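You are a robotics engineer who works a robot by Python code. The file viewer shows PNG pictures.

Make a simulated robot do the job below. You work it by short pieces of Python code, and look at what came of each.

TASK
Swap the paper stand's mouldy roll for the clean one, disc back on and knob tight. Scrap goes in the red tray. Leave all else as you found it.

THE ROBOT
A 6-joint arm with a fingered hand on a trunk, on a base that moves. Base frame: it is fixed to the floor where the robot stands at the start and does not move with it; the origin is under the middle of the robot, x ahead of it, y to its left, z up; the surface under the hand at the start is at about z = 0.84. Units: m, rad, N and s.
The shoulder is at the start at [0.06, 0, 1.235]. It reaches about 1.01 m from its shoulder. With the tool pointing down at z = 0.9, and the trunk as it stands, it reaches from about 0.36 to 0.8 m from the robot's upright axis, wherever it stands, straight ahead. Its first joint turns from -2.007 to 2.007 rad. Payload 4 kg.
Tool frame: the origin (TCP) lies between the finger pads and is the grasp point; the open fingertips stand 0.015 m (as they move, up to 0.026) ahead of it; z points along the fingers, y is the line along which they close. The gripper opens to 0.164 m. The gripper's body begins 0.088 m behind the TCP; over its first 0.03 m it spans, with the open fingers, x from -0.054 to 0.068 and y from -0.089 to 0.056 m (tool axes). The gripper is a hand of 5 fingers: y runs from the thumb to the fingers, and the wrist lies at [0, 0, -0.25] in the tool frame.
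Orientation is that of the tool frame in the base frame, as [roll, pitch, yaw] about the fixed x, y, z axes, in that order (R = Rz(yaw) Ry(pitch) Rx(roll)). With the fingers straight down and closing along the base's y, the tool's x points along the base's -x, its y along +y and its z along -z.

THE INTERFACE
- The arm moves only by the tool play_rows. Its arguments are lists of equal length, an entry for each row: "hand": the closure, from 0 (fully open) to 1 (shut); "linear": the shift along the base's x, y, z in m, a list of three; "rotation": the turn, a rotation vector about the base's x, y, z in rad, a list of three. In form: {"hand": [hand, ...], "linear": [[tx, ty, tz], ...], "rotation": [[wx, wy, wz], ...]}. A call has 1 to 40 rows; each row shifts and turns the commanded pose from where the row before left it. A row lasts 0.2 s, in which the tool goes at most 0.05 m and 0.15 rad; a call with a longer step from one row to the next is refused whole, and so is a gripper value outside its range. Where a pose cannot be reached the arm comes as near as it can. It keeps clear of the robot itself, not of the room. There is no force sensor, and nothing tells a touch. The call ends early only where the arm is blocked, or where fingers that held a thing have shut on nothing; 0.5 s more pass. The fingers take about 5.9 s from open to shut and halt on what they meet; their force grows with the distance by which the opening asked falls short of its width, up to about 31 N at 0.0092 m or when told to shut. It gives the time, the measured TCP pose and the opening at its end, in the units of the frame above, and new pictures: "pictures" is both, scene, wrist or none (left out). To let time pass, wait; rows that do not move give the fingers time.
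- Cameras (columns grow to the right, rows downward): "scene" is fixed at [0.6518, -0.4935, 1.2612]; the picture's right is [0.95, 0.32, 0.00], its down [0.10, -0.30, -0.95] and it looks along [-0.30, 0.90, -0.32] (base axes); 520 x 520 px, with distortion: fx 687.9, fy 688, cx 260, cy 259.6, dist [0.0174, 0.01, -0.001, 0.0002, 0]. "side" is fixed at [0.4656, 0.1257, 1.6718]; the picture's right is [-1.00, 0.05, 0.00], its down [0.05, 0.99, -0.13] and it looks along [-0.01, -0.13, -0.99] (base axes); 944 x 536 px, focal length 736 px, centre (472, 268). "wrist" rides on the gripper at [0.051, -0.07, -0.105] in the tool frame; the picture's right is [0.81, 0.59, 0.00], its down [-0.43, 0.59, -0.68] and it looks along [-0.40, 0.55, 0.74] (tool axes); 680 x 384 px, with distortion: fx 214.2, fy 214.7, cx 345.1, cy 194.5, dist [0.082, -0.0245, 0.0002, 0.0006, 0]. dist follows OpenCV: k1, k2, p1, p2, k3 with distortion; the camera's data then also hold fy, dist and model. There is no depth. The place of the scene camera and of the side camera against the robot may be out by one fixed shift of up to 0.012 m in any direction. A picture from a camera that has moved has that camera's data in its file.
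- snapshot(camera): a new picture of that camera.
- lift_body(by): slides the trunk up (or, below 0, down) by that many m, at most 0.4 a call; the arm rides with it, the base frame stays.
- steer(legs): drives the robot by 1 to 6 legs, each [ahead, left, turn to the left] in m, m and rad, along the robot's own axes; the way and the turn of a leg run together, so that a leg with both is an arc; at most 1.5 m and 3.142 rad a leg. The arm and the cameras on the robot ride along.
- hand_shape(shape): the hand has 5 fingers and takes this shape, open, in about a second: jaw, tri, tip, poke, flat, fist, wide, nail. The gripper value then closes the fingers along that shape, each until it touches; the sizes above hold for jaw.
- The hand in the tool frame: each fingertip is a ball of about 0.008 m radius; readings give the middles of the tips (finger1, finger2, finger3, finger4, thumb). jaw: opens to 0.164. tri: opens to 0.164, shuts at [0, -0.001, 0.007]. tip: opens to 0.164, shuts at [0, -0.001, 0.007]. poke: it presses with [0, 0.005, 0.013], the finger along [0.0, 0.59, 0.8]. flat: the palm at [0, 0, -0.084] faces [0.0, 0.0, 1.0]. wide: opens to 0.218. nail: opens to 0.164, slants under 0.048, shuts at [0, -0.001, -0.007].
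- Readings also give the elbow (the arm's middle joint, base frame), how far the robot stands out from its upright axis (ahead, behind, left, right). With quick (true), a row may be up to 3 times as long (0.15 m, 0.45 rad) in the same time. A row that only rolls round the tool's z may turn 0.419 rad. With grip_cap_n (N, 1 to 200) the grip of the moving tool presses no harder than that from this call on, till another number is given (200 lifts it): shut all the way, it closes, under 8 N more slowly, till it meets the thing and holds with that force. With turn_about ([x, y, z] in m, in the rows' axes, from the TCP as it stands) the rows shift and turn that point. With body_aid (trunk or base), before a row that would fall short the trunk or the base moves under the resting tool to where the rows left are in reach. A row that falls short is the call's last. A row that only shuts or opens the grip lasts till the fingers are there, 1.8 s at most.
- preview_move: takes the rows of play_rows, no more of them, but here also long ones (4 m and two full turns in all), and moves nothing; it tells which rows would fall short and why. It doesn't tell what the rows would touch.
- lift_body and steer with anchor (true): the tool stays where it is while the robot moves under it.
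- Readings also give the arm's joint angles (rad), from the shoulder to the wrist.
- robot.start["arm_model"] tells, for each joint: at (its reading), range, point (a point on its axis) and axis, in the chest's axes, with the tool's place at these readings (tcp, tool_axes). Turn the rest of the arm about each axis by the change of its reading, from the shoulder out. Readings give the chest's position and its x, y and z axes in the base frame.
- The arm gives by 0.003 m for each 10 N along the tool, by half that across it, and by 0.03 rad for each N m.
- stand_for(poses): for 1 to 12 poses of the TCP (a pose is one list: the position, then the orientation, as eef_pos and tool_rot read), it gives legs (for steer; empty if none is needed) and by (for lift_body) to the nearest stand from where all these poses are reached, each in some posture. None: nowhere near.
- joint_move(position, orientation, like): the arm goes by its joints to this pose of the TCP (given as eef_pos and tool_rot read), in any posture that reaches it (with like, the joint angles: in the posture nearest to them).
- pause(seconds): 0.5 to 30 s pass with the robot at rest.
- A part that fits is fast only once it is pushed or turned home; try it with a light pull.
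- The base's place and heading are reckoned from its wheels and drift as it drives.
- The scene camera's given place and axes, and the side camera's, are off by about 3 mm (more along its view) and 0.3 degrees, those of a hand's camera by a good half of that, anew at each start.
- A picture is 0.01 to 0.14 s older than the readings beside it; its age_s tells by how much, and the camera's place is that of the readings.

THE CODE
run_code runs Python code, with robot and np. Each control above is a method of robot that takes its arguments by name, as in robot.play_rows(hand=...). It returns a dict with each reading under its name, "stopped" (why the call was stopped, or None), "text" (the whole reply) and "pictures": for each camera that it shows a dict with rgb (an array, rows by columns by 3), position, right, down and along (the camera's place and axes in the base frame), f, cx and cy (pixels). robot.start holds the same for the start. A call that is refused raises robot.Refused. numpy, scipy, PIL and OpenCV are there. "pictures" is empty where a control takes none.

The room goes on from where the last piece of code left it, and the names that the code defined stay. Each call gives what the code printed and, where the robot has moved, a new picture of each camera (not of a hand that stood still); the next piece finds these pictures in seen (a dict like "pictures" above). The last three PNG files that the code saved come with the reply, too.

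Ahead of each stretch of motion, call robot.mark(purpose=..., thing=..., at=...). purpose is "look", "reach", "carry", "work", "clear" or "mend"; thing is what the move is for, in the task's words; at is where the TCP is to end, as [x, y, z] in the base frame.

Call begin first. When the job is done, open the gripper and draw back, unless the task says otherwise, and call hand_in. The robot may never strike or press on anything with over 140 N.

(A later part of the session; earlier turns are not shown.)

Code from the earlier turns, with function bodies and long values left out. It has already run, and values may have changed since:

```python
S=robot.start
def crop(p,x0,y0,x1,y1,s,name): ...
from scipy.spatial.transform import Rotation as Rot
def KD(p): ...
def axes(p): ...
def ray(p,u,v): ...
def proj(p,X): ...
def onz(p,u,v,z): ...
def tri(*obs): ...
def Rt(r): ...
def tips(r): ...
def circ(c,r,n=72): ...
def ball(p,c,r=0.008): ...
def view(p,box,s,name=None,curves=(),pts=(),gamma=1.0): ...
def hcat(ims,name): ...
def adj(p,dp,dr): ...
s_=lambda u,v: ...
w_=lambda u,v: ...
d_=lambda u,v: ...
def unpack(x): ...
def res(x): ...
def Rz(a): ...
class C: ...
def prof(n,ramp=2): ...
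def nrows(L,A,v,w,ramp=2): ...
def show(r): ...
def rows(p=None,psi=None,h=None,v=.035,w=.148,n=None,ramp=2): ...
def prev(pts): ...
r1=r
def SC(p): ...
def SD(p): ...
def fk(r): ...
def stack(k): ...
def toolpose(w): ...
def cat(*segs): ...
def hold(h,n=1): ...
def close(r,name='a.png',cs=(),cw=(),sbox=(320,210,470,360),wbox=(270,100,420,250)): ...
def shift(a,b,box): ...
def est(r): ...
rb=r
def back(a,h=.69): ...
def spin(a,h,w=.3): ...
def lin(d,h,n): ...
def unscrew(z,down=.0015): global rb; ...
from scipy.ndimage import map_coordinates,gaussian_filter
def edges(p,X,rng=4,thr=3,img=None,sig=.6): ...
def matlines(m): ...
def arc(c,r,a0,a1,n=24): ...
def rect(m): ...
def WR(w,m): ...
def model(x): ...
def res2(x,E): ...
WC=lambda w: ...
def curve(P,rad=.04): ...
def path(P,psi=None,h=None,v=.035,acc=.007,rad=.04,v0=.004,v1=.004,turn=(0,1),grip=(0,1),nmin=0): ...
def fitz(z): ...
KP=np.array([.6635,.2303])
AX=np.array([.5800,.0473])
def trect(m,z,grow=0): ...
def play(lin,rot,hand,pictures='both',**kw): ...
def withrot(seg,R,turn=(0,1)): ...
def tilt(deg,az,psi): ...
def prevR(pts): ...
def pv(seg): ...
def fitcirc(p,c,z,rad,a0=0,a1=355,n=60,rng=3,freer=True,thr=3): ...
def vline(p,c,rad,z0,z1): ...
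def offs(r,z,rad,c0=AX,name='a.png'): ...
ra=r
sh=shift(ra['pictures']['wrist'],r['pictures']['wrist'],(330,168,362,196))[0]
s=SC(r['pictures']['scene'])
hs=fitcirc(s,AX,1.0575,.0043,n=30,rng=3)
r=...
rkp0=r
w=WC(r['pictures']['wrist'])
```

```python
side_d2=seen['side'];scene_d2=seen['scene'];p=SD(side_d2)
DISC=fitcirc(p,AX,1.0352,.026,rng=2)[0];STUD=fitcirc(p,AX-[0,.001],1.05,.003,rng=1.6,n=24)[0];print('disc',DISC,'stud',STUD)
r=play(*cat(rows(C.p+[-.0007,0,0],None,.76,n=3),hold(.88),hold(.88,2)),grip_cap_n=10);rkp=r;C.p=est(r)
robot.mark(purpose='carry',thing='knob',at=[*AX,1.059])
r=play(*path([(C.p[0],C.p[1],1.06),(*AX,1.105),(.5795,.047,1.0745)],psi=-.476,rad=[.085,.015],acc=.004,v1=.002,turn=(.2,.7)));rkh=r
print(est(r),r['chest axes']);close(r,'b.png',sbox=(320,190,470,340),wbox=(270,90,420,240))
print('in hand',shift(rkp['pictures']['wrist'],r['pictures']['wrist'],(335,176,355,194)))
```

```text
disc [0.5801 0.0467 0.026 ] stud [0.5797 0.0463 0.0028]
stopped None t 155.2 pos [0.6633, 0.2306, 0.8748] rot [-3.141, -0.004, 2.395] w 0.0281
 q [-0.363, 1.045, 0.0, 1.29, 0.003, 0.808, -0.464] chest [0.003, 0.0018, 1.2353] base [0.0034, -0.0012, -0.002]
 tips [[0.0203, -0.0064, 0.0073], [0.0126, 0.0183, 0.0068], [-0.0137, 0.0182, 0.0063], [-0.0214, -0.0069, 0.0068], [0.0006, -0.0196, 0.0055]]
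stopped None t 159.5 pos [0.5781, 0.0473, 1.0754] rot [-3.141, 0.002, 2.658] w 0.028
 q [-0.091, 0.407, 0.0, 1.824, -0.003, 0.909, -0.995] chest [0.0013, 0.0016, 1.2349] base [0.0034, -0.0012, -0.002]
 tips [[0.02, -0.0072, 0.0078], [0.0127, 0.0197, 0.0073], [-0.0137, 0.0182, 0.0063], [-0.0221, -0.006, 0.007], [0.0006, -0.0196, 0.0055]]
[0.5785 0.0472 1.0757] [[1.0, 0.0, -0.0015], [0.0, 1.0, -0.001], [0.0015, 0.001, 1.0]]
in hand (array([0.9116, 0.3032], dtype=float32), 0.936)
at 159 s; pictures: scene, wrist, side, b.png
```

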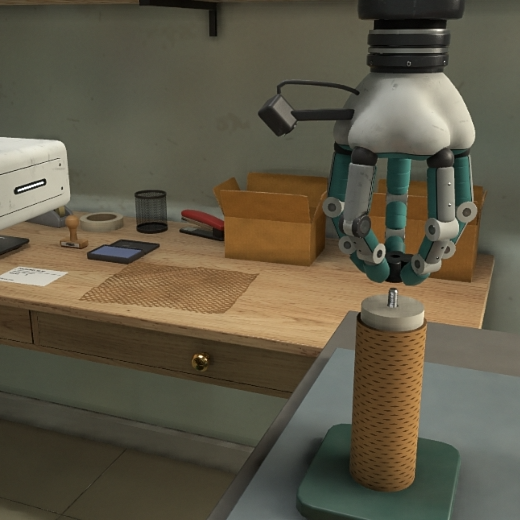

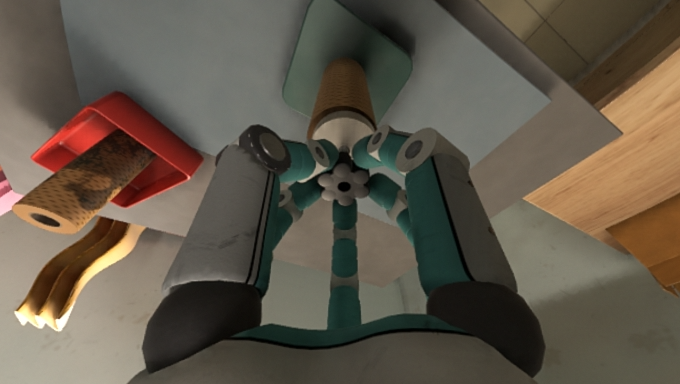

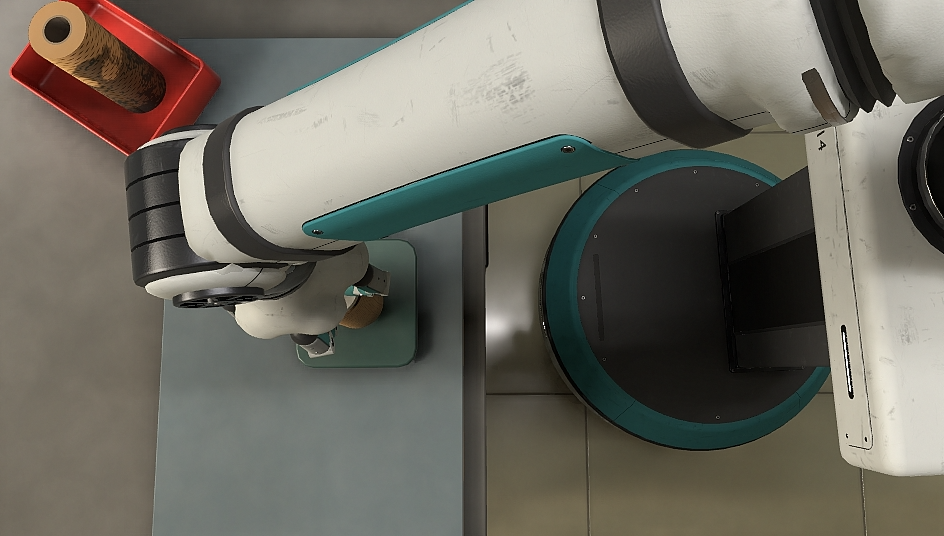

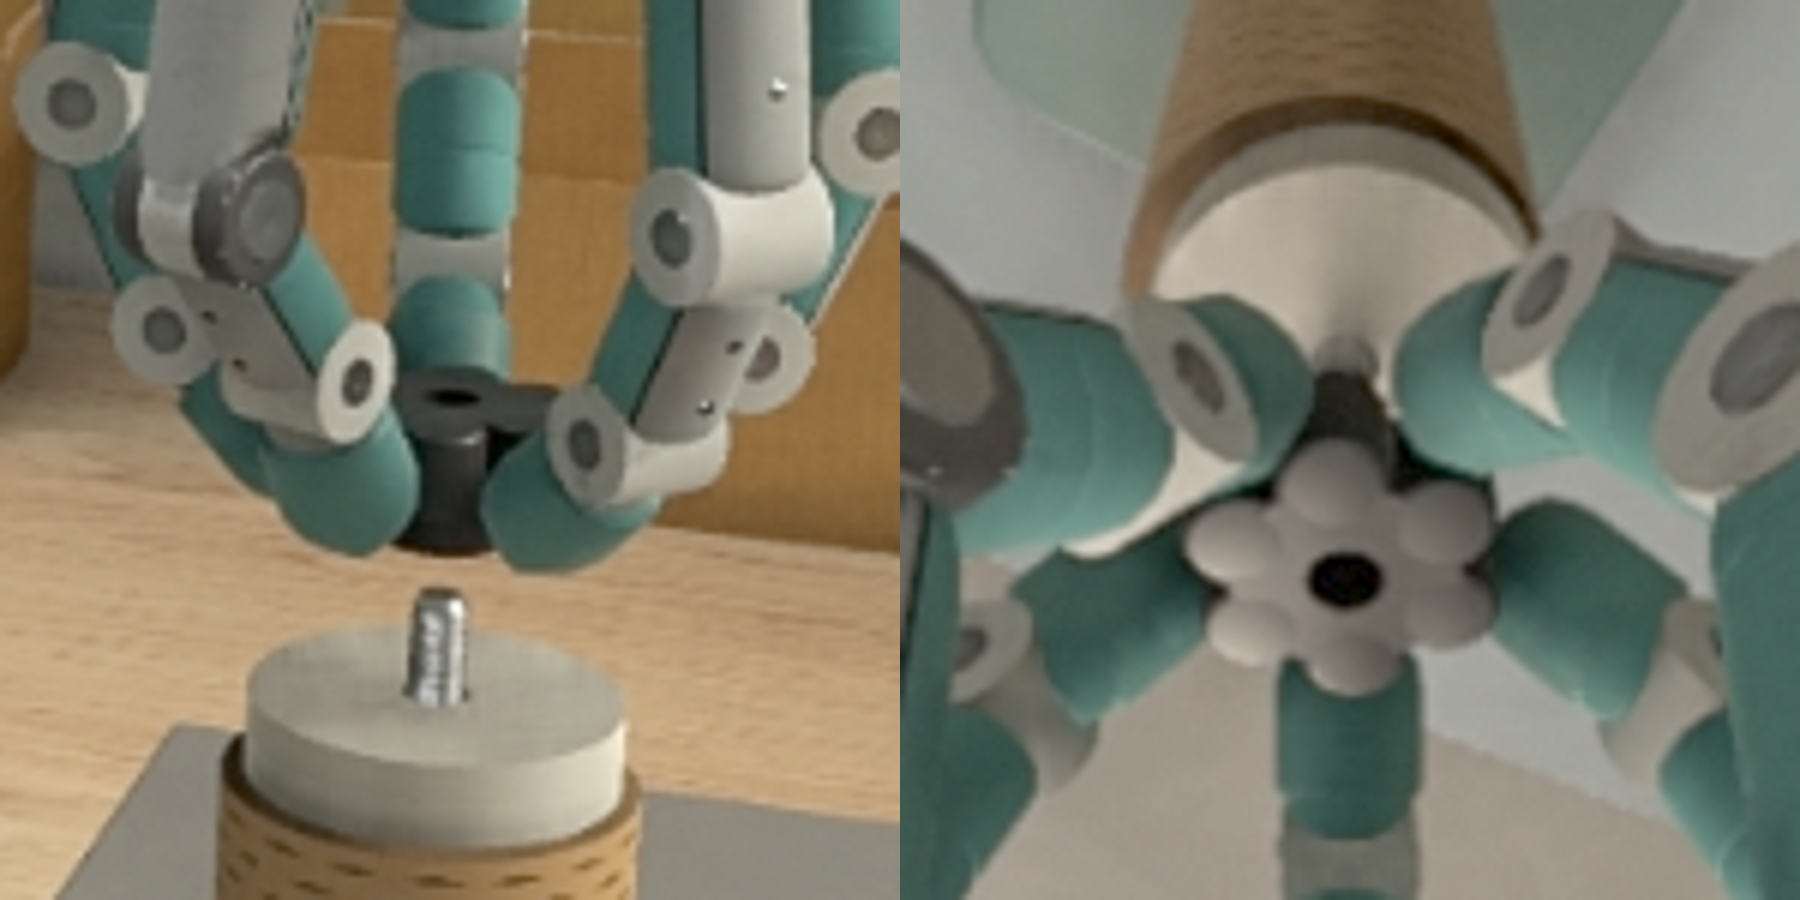

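```python
zk=1.077
d=offs(r,zk,.004)
w=WC(r['pictures']['wrist']);s=SC(r['pictures']['scene'])
print('disc in wrist',fitcirc(w,AX,1.0352,.026,207-60,207+60,freer=False),'hole',fitcirc(w,AX,zk,.004,n=30))
print('hub',fitcirc(s,AX,zk-.02,.0082,235,310,n=20,freer=False,rng=2.5))
def knobcurves(c,ph,tx=0,ty=0):
    R=Rot.from_rotvec([tx,ty,0]).as_matrix();o=[]
    for j in range(6):
        a=ph+j*60;cc=.012*np.array([np.cos(np.radians(a)),np.sin(np.radians(a)),0])
        o.append(arc(cc,.0057,a-80,a+80,9)@R.T+c)
        if j in(0,):o.append(arc(cc-[0,0,.012],.0057,a-80,a+80,9)@R.T+c)
    o.append(circ([0,0,0],.004,20)@R.T+c);o.append(circ([0,0,-.02],.0082,30)@R.T+c);return o
ho=fitcirc(w,AX,zk,.004,n=30)[0];hs=fitcirc(s,AX,zk,.004,n=30)[0]
w0=WC(rkp0['pictures']['wrist']);h0=fitcirc(w0,KP,.877,.004,n=30,rng=4)[0]
hcat([view(w0,(312,140,378,212),9,None,knobcurves([*h0[:2],.877],192+4),gamma=.5),view(w,(312,140,378,212),9,None,knobcurves([*ho[:2],zk],207+4),gamma=.5),view(s,(368,240,424,312),9,None,knobcurves([*hs[:2],zk],207+64),gamma=.5)],'b.png')
```

```text
wrist [0.4007 0.9221] scene [0.1456 0.6081] offset mm [0.1245 0.7853]
disc in wrist (array([0.5797, 0.0473, 0.026 ]), 56, np.float64(0.1)) hole (array([0.5799, 0.0477, 0.0041]), 30, np.float64(0.02))
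hub (array([0.5793, 0.0509, 0.0082]), 20, np.float64(0.0))
at 159 s; pictures: a.png, b.png
```

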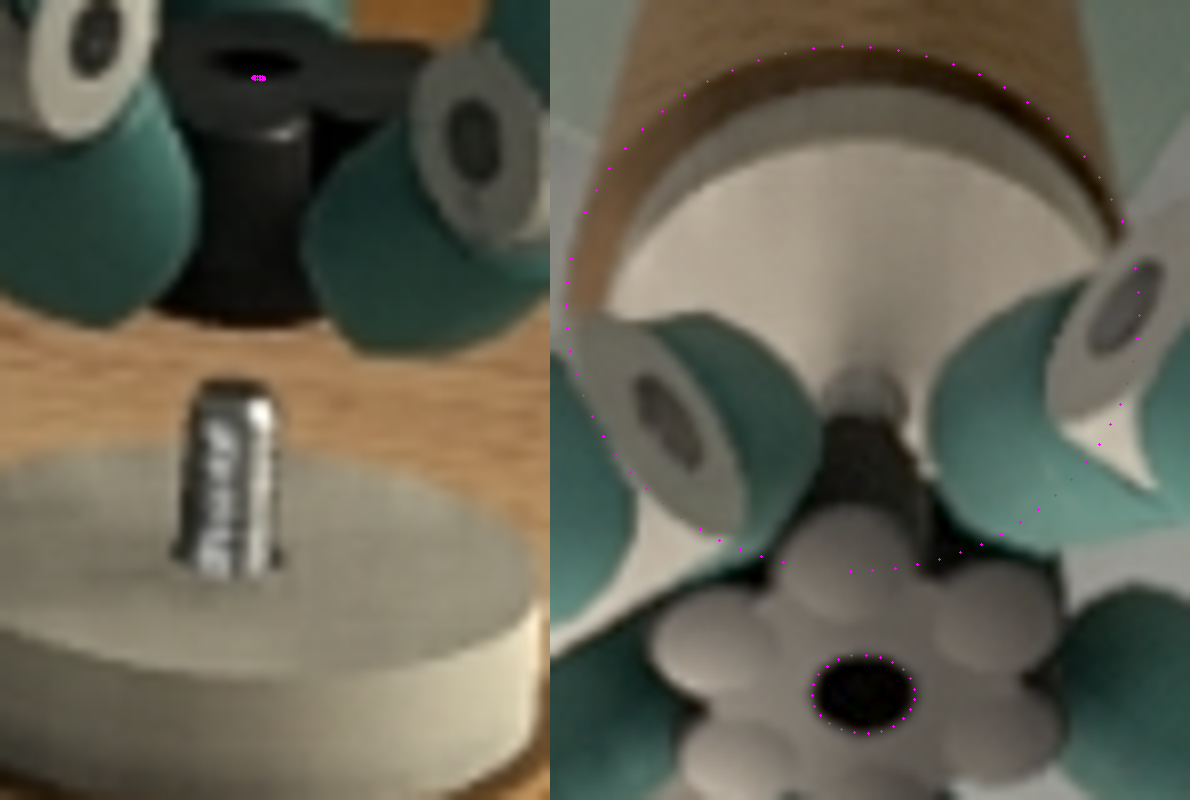

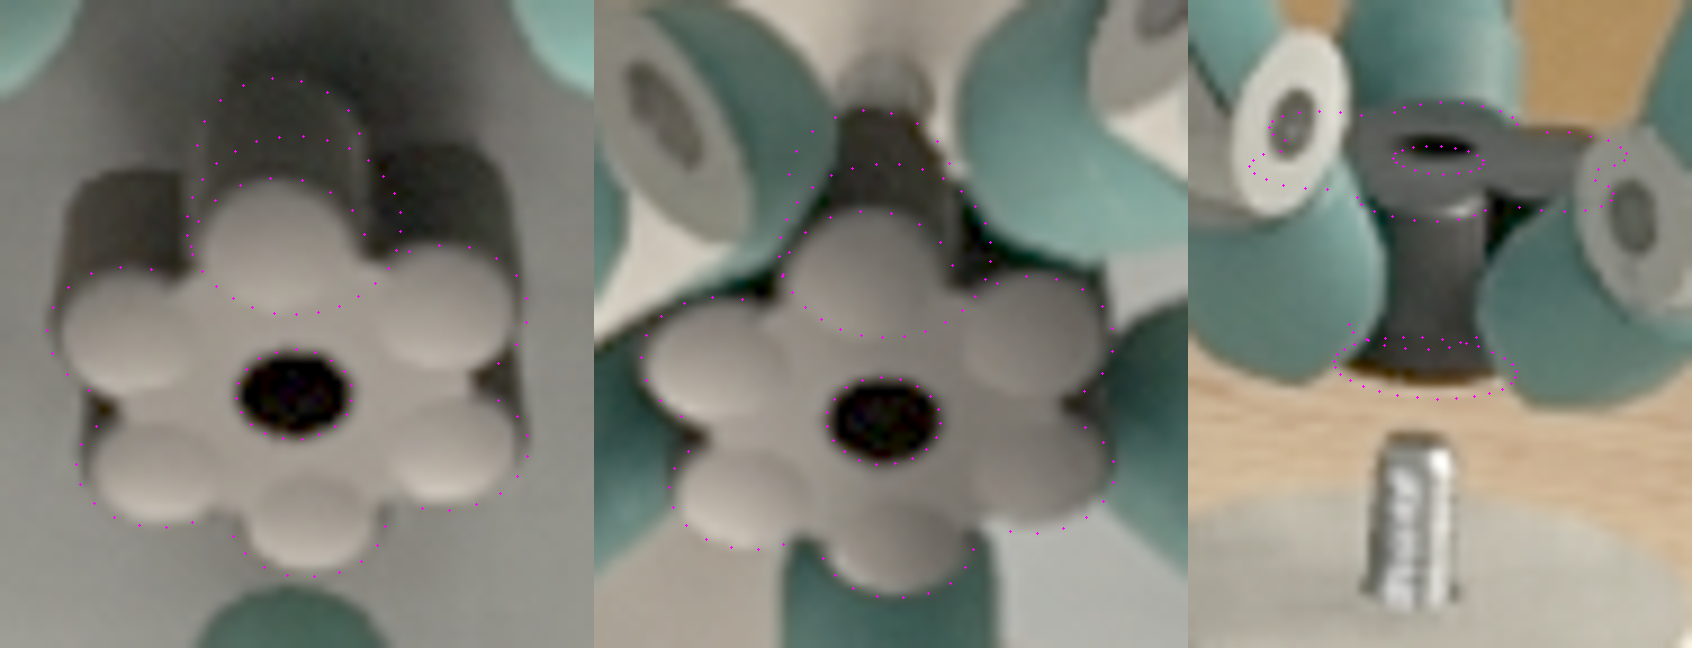

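```python
def dark(p,uv,hw=6,hh=2.5):
    g=np.asarray(p['rgb']).astype(float).mean(2);u,v=uv
    for _ in range(6):
        U,Vv=np.meshgrid(u+np.linspace(-hw,hw,49),v+np.linspace(-hh,hh,21));a=map_coordinates(g,[Vv-.5,U-.5],order=1)
        wt=np.clip((np.percentile(a,85)+a.min())/2-a,0,None);u,v=(wt*U).sum()/wt.sum(),(wt*Vv).sum()/wt.sum()
    return np.array([u,v])
def knobscene(r,z):
    s=SC(r['pictures']['scene']);uv=dark(s,proj(s,[*AX,z])[0]);o,e=ray(s,*uv);n=np.array([-.1178,.993,0])
    X=o+e*((np.array([*AX,0])-o)@n)/(e@n);return round((X[:2]-AX)@[.993,.1178],5),round(X[2],5)
def koffs(r,z):
    ls,z=knobscene(r,z);w=WC(r['pictures']['wrist']);s=SC(r['pictures']['scene'])
    az=np.degrees(np.arctan2(*(w['position'][:2]-AX)[::-1]));rw=w['right'][:2]/np.linalg.norm(w['right'][:2])
    di=fitcirc(w,AX,1.0352,.026,az-45,az+45,freer=False)[0];ho=fitcirc(w,AX,z,.004,n=30,rng=4)[0]
    dw=ho[:2]-di[:2]+[.0003,.0005];d=np.linalg.solve([[.993,.1178],rw],[ls,dw@rw]);print('z',z,'wrist',dw*1e3,'scene',ls*1e3,'offset',d*1e3)
    hcat([view(w,(305,120,385,212),9,None,knobcurves([*ho[:2],z],az+5),gamma=.5),view(s,(360,240,430,332),9,None,[circ([*AX,z],.004,20),circ([*AX,z-.02],.0082,30)],gamma=.5)],'b.png')
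    return d,z
print('start knob',knobscene(S,1.055),knobscene(r1,1.055),'now',knobscene(r,1.078))
C.p=est(r)
r=play(*lin([.0003,-.0008,-.006],C.h,3));print(est(r));d,zk=koffs(r,1.072)
```

```text
start knob (np.float64(0.00031), np.float64(1.05513)) (np.float64(0.00027), np.float64(1.05516)) now (np.float64(-8e-05), np.float64(1.07846))
stopped None t 160.4 pos [0.5779, 0.046, 1.0709] rot [-3.141, 0.002, 2.658] w 0.0275
 q [-0.089, 0.415, 0.0, 1.827, -0.003, 0.897, -0.997] chest [0.0013, 0.0015, 1.2349] base [0.0034, -0.0012, -0.002]
 tips [[0.02, -0.0072, 0.0078], [0.0127, 0.0197, 0.0073], [-0.0137, 0.0182, 0.0063], [-0.0221, -0.006, 0.007], [0.0006, -0.0196, 0.0055]]
[0.5791 0.0467 1.0705]
z 1.07261 wrist [-0.8484 -0.6588] scene -0.48000000000000004 offset [-0.4299 -0.4511]
at 160 s; pictures: scene, wrist, side, b.png
```

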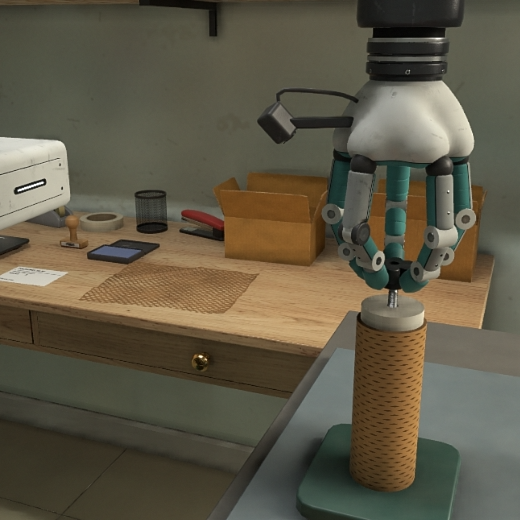

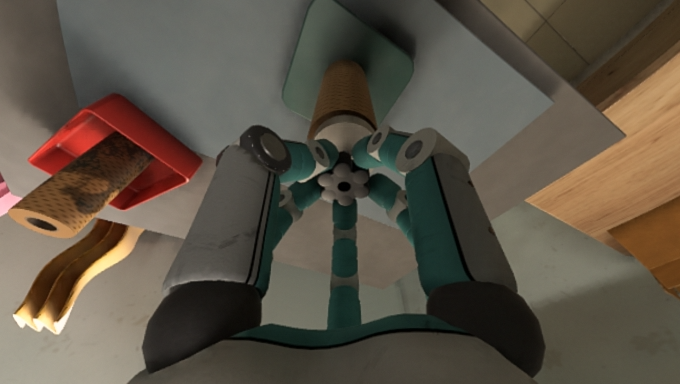

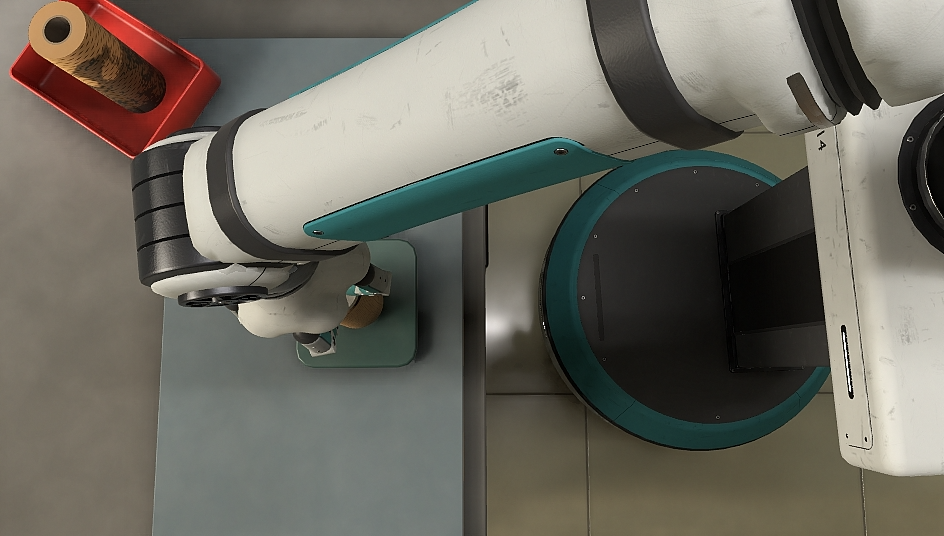

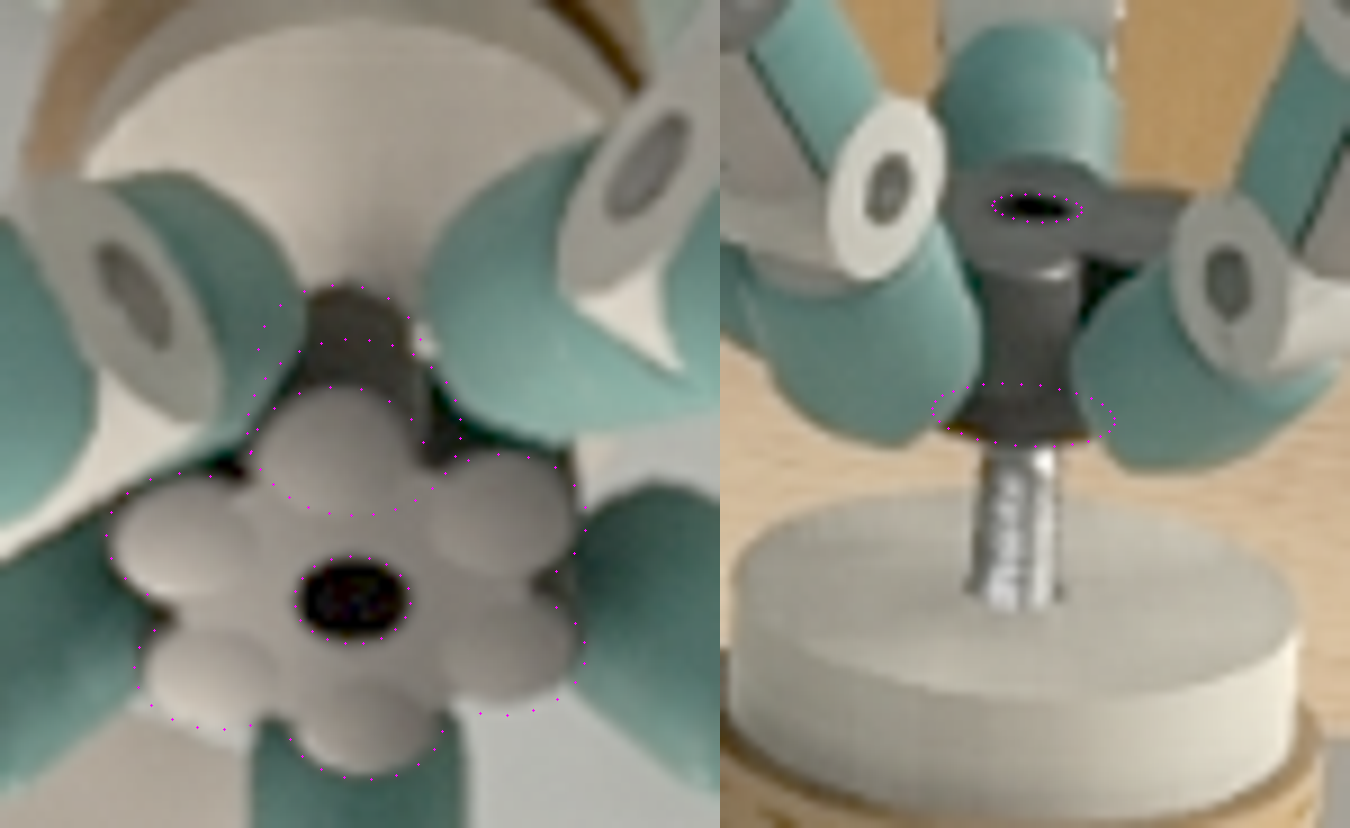

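```python
ra=r
r=play(*cat(lin([.0005,.0003,-.0015],C.h,1),lin([0,0,-.004],C.h,3)));print(est(r),r['chest axes']);d,zk=koffs(r,1.0672)
sh=shift(ra['pictures']['wrist'],r['pictures']['wrist'],(335,176,355,196))[0];print(sh)
if zk<1.0682 and np.abs(sh).max()<.8:
    r=play(*lin([0,0,1.059-zk],C.h,5));print(est(r),r['chest axes']);d,zk=koffs(r,1.060)
    print(shift(ra['pictures']['wrist'],r['pictures']['wrist'],(335,176,355,196)))
```

```text
stopped None t 161.5 pos [0.5787, 0.0468, 1.066] rot [-3.141, 0.002, 2.658] w 0.0276
 q [-0.089, 0.426, 0.0, 1.826, -0.002, 0.887, -0.998] chest [0.0011, 0.0016, 1.2349] base [0.0034, -0.0012, -0.002]
 tips [[0.0211, -0.0059, 0.0071], [0.0127, 0.0197, 0.0073], [-0.0137, 0.0182, 0.0063], [-0.0221, -0.006, 0.007], [0.0006, -0.0196, 0.0055]]
[0.579  0.0472 1.0656] [[1.0, 0.0, -0.0014], [0.0, 1.0, -0.0011], [0.0014, 0.0011, 1.0]]
z 1.06724 wrist [ 0.5712 -0.5037] scene 0.55 offset [ 0.6113 -0.4839]
[0.0498 0.0354]
stopped None t 162.8 pos [0.5793, 0.0467, 1.0588] rot [-3.141, 0.002, 2.658] w 0.0279
 q [-0.087, 0.438, 0.0, 1.831, 0.0, 0.871, -0.998] chest [0.0008, 0.0018, 1.2349] base [0.0034, -0.0012, -0.002]
 tips [[0.0211, -0.0059, 0.0071], [0.0127, 0.0197, 0.0073], [-0.0124, 0.0193, 0.0062], [-0.0204, -0.0057, 0.0069], [0.0006, -0.0196, 0.0055]]
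[0.5795 0.047  1.0582] [[1.0, 0.0001, -0.0011], [-0.0001, 1.0, -0.0012], [0.0011, 0.0012, 1.0]]
z 1.05998 wrist [-0.0663 -0.1615] scene 0.38 offset [0.376  0.0565]
(array([0.2579, 0.1977], dtype=float32), 0.985)
at 163 s; pictures: scene, wrist, side, b.png
```

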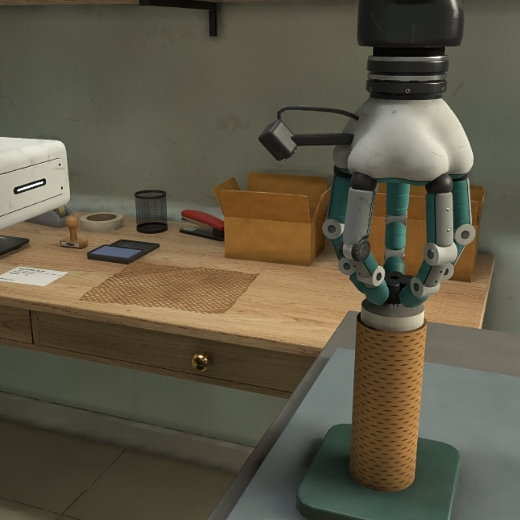

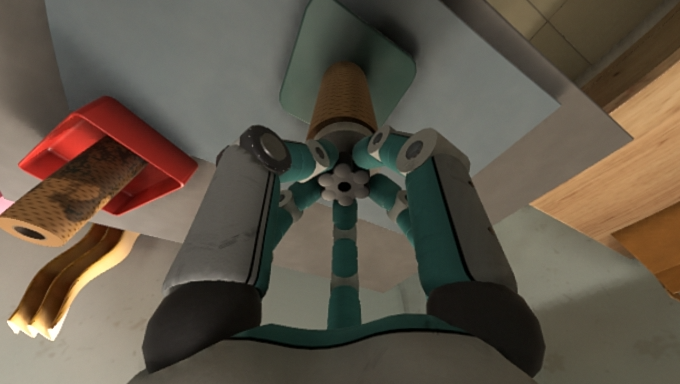

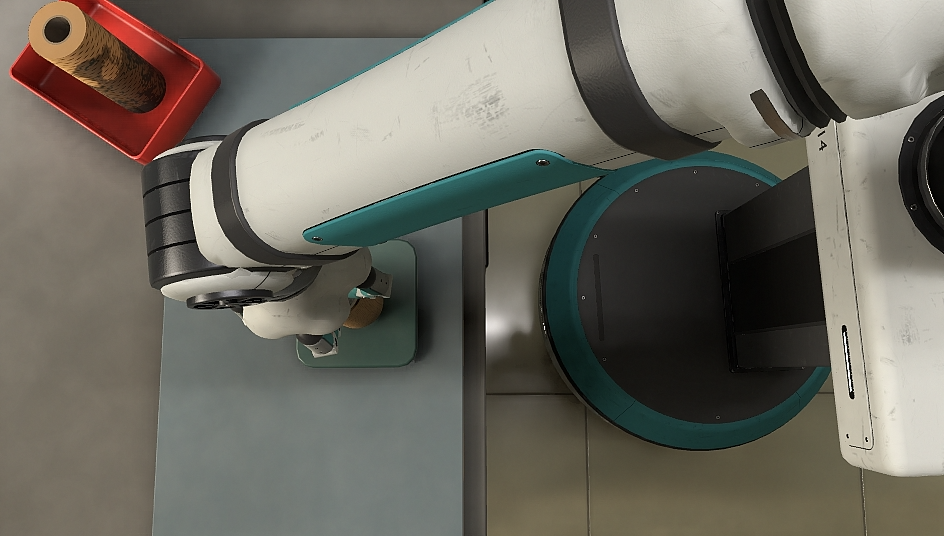

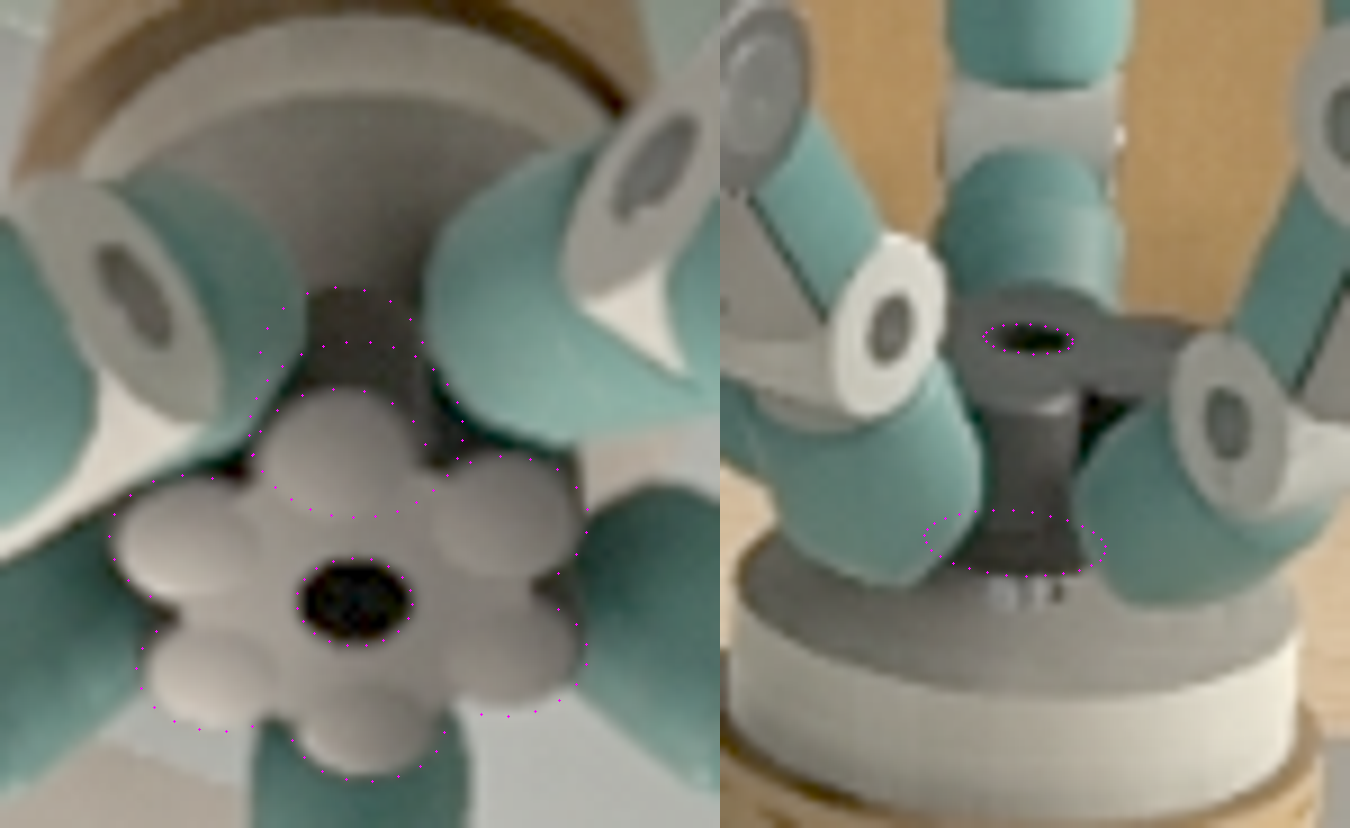

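```python
robot.mark(purpose='work',thing='knob',at=[*AX,1.057])
r=play(*rows(C.p+[0,0,-.0012],-4.246,.88,ramp=1));print(est(r),r['chest axes'],knobscene(r,1.0595))
TURN=3.77;close(r)
print('stand',shift(scene_d2,r['pictures']['scene'],(345,345,420,400)))
```

```text
stopped None t 168.6 pos [0.581, 0.0468, 1.0571] rot [-3.138, 0.0, -1.114] w 0.0269
 q [-0.087, 0.436, 0.0, 1.834, 0.0, 0.866, 2.772] chest [0.0015, 0.0019, 1.2349] base [0.0034, -0.0012, -0.002]
 tips [[0.0211, -0.0059, 0.0071], [0.0127, 0.0197, 0.0073], [-0.0133, 0.019, 0.0068], [-0.0218, -0.0072, 0.0062], [0.0, -0.0218, 0.0073]]
[0.5803 0.0464 1.0574] [[1.0, 0.0, -0.0017], [0.0, 1.0, -0.0013], [0.0017, 0.0013, 1.0]] (np.float64(0.00033), np.float64(1.05926))
stand (array([0.7223, 0.0552], dtype=float32), 0.861)
at 169 s; pictures: scene, wrist, side, a.png
```

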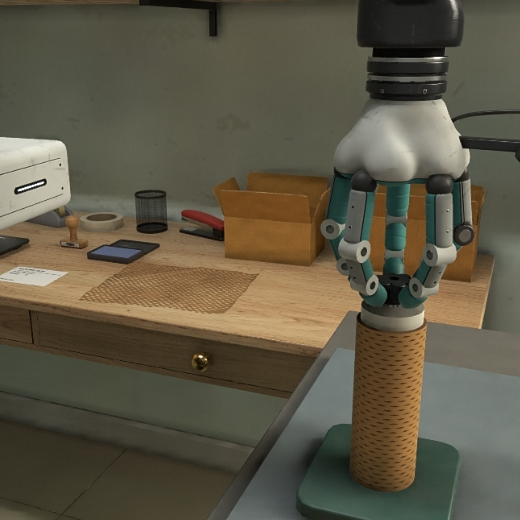

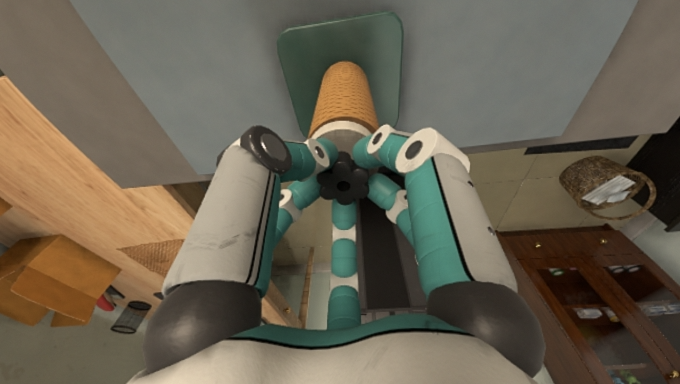

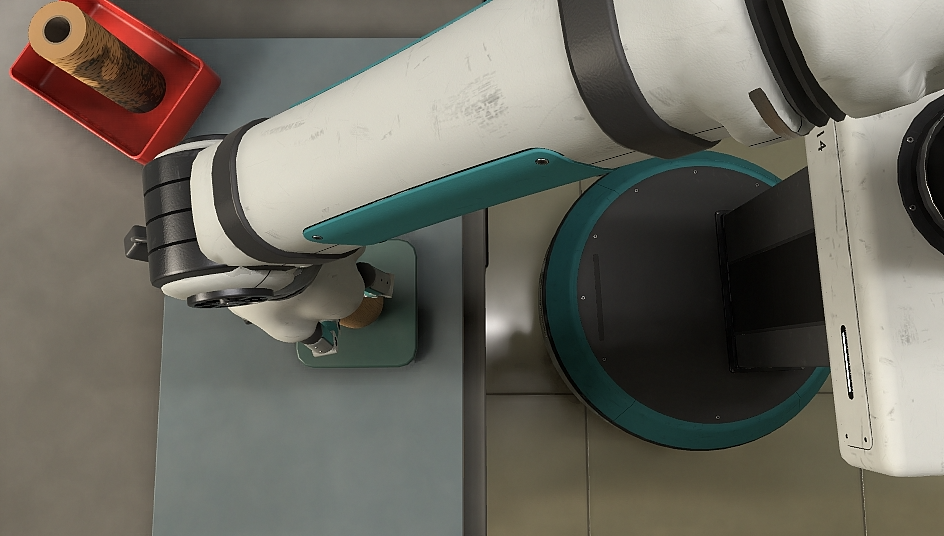

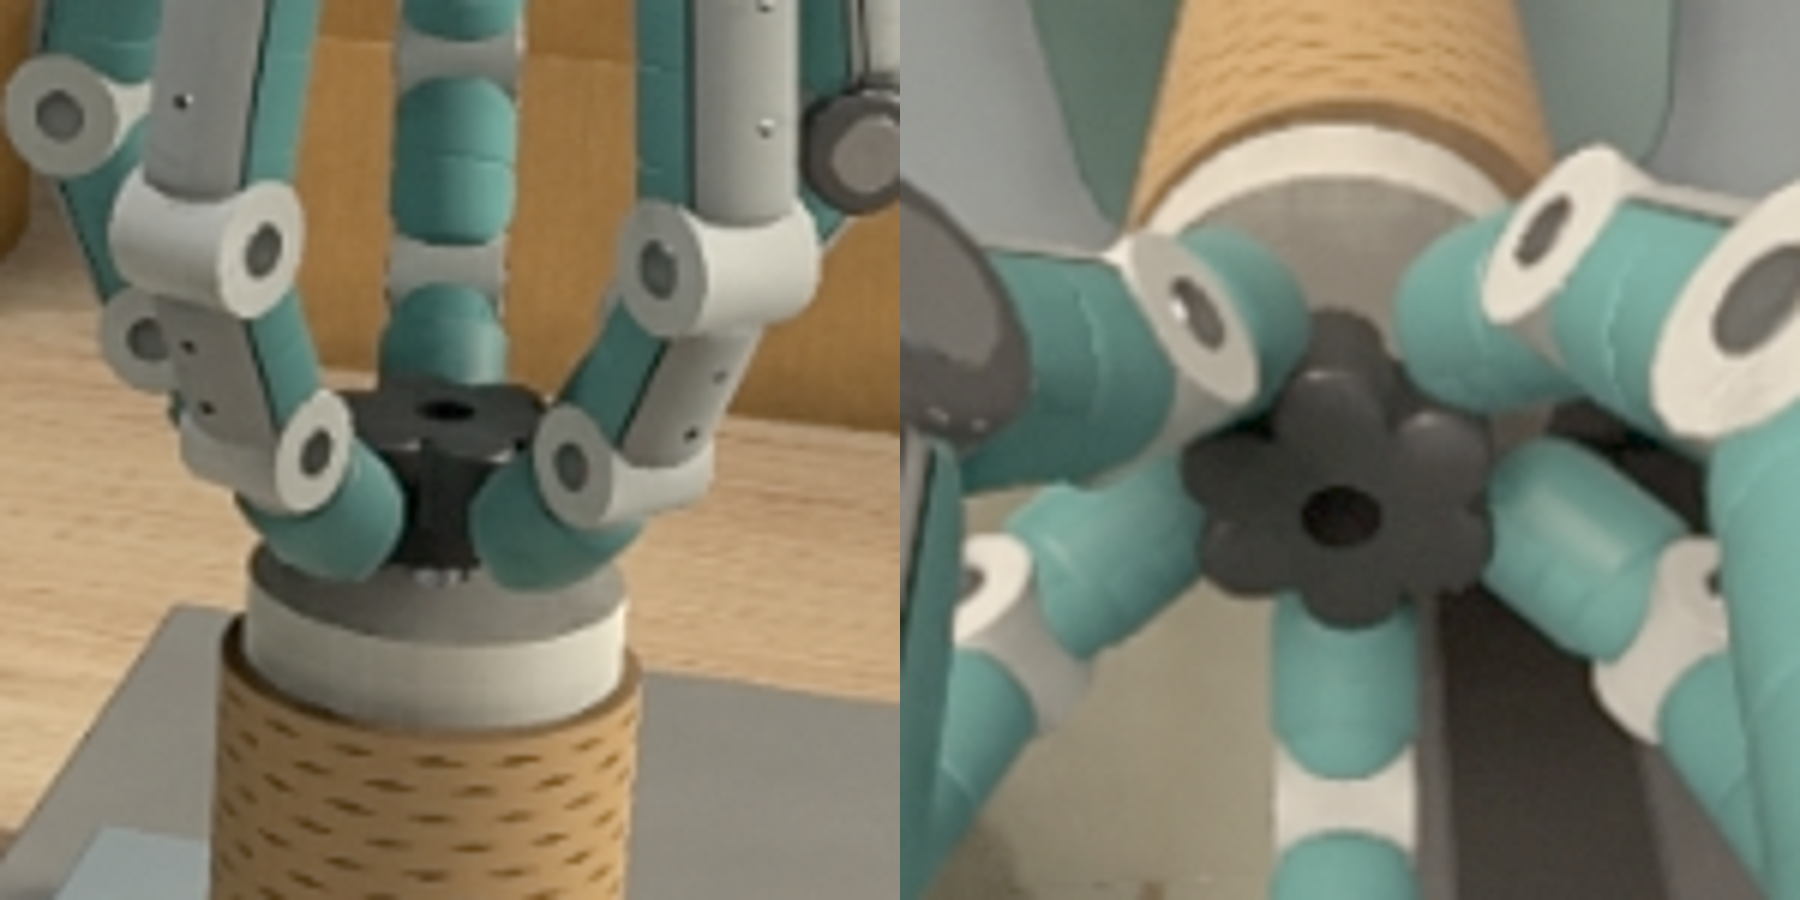

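```python
HIST=[(0,1.05998),(3.77,1.05926)]
def screw(a=5.236,cap=10):
    global TURN,rb
    zt=HIST[-1][1]-.002
    robot.mark(purpose='reach',thing='knob',at=[*AX,zt])
    rb=play(*cat(hold(.69),back(5.236)))
    e=est(rb);d=np.array([.5799,.0472,zt])-e;d[np.abs(d)<[.0012,.0012,.0005]]=0;d=np.clip(d,-.0015,.0015);print('e',e,'d',d,knobscene(rb,HIST[-1][1]))
    robot.mark(purpose='work',thing='knob',at=[*AX,zt-.001]);C.p=e
    r=play(*cat(rows(C.p+d,None,.76,n=2),hold(.88),hold(.88,2),spin(-a,.88)),grip_cap_n=cap)
    TURN+=a;z=knobscene(r,HIST[-1][1]-a*.0002);HIST.append((TURN,z[1]));print('END',est(r),r['chest axes'][0],TURN,z)
    return r
r=screw();close(r,'b.png')
if .0007<HIST[-2][1]-HIST[-1][1]<.0014:
    r=screw();close(r)
```

```text
stopped None t 173.2 pos [0.581, 0.0464, 1.057] rot [3.141, -0.005, -2.157] w 0.0514
 q [-0.087, 0.442, 0.0, 1.827, -0.003, 0.874, -2.466] chest [0.0013, 0.0015, 1.2349] base [0.0034, -0.0012, -0.002]
 tips [[0.0312, -0.0099, 0.0055], [0.0197, 0.0271, 0.007], [-0.0206, 0.0268, 0.0057], [-0.0313, -0.0098, 0.0075], [-0.0004, -0.0328, 0.0063]]
e [0.5801 0.0468 1.0569] d [0. 0. 0.] (np.float64(0.00053), np.float64(1.05924))
stopped None t 179.3 pos [0.5792, 0.0469, 1.0542] rot [-3.141, -0.002, -1.122] w 0.0366
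 q [-0.087, 0.438, 0.0, 1.836, 0.002, 0.864, 2.777] chest [0.0023, 0.0012, 1.2353] base [0.0034, -0.0012, -0.002]
 tips [[0.0208, -0.0069, 0.0032], [0.0144, 0.0176, 0.0055], [-0.0136, 0.0188, 0.0042], [-0.0215, -0.007, 0.005], [-0.0004, -0.0202, 0.0042]]
END [0.5795 0.0471 1.055 ] [1.0, 0.0, -0.0021] 9.006 (np.float64(0.00043), np.float64(1.0583))
stopped None t 183.7 pos [0.5798, 0.0457, 1.0572] rot [-3.138, -0.007, -2.159] w 0.0513
 q [-0.089, 0.442, 0.0, 1.827, -0.005, 0.874, -2.461] chest [0.0022, 0.0021, 1.2348] base [0.0034, -0.0012, -0.002]
 tips [[0.0312, -0.0107, 0.0069], [0.0196, 0.027, 0.006], [-0.0193, 0.0279, 0.0057], [-0.0309, -0.01, 0.0057], [0.0002, -0.0321, 0.007]]
e [0.5801 0.0463 1.0577] d [ 0.      0.     -0.0014] (np.float64(0.00046), np.float64(1.05825))
stopped None t 189.8 pos [0.5793, 0.0461, 1.0545] rot [3.14, 0.003, -1.123] w 0.0388
 q [-0.086, 0.442, 0.0, 1.833, 0.003, 0.866, 2.777] chest [0.0029, 0.0013, 1.2348] base [0.0034, -0.0012, -0.002]
 tips [[0.0212, -0.0063, 0.0045], [0.0129, 0.0183, 0.0047], [-0.0138, 0.0195, 0.004], [-0.0221, -0.0084, 0.0043], [0.0002, -0.0222, 0.0041]]
END [0.5793 0.0467 1.0541] [1.0, 0.0, -0.0021] 14.242 (np.float64(0.00023), np.float64(1.05721))
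at 190 s; pictures: scene, wrist, side, b.png, a.png
```

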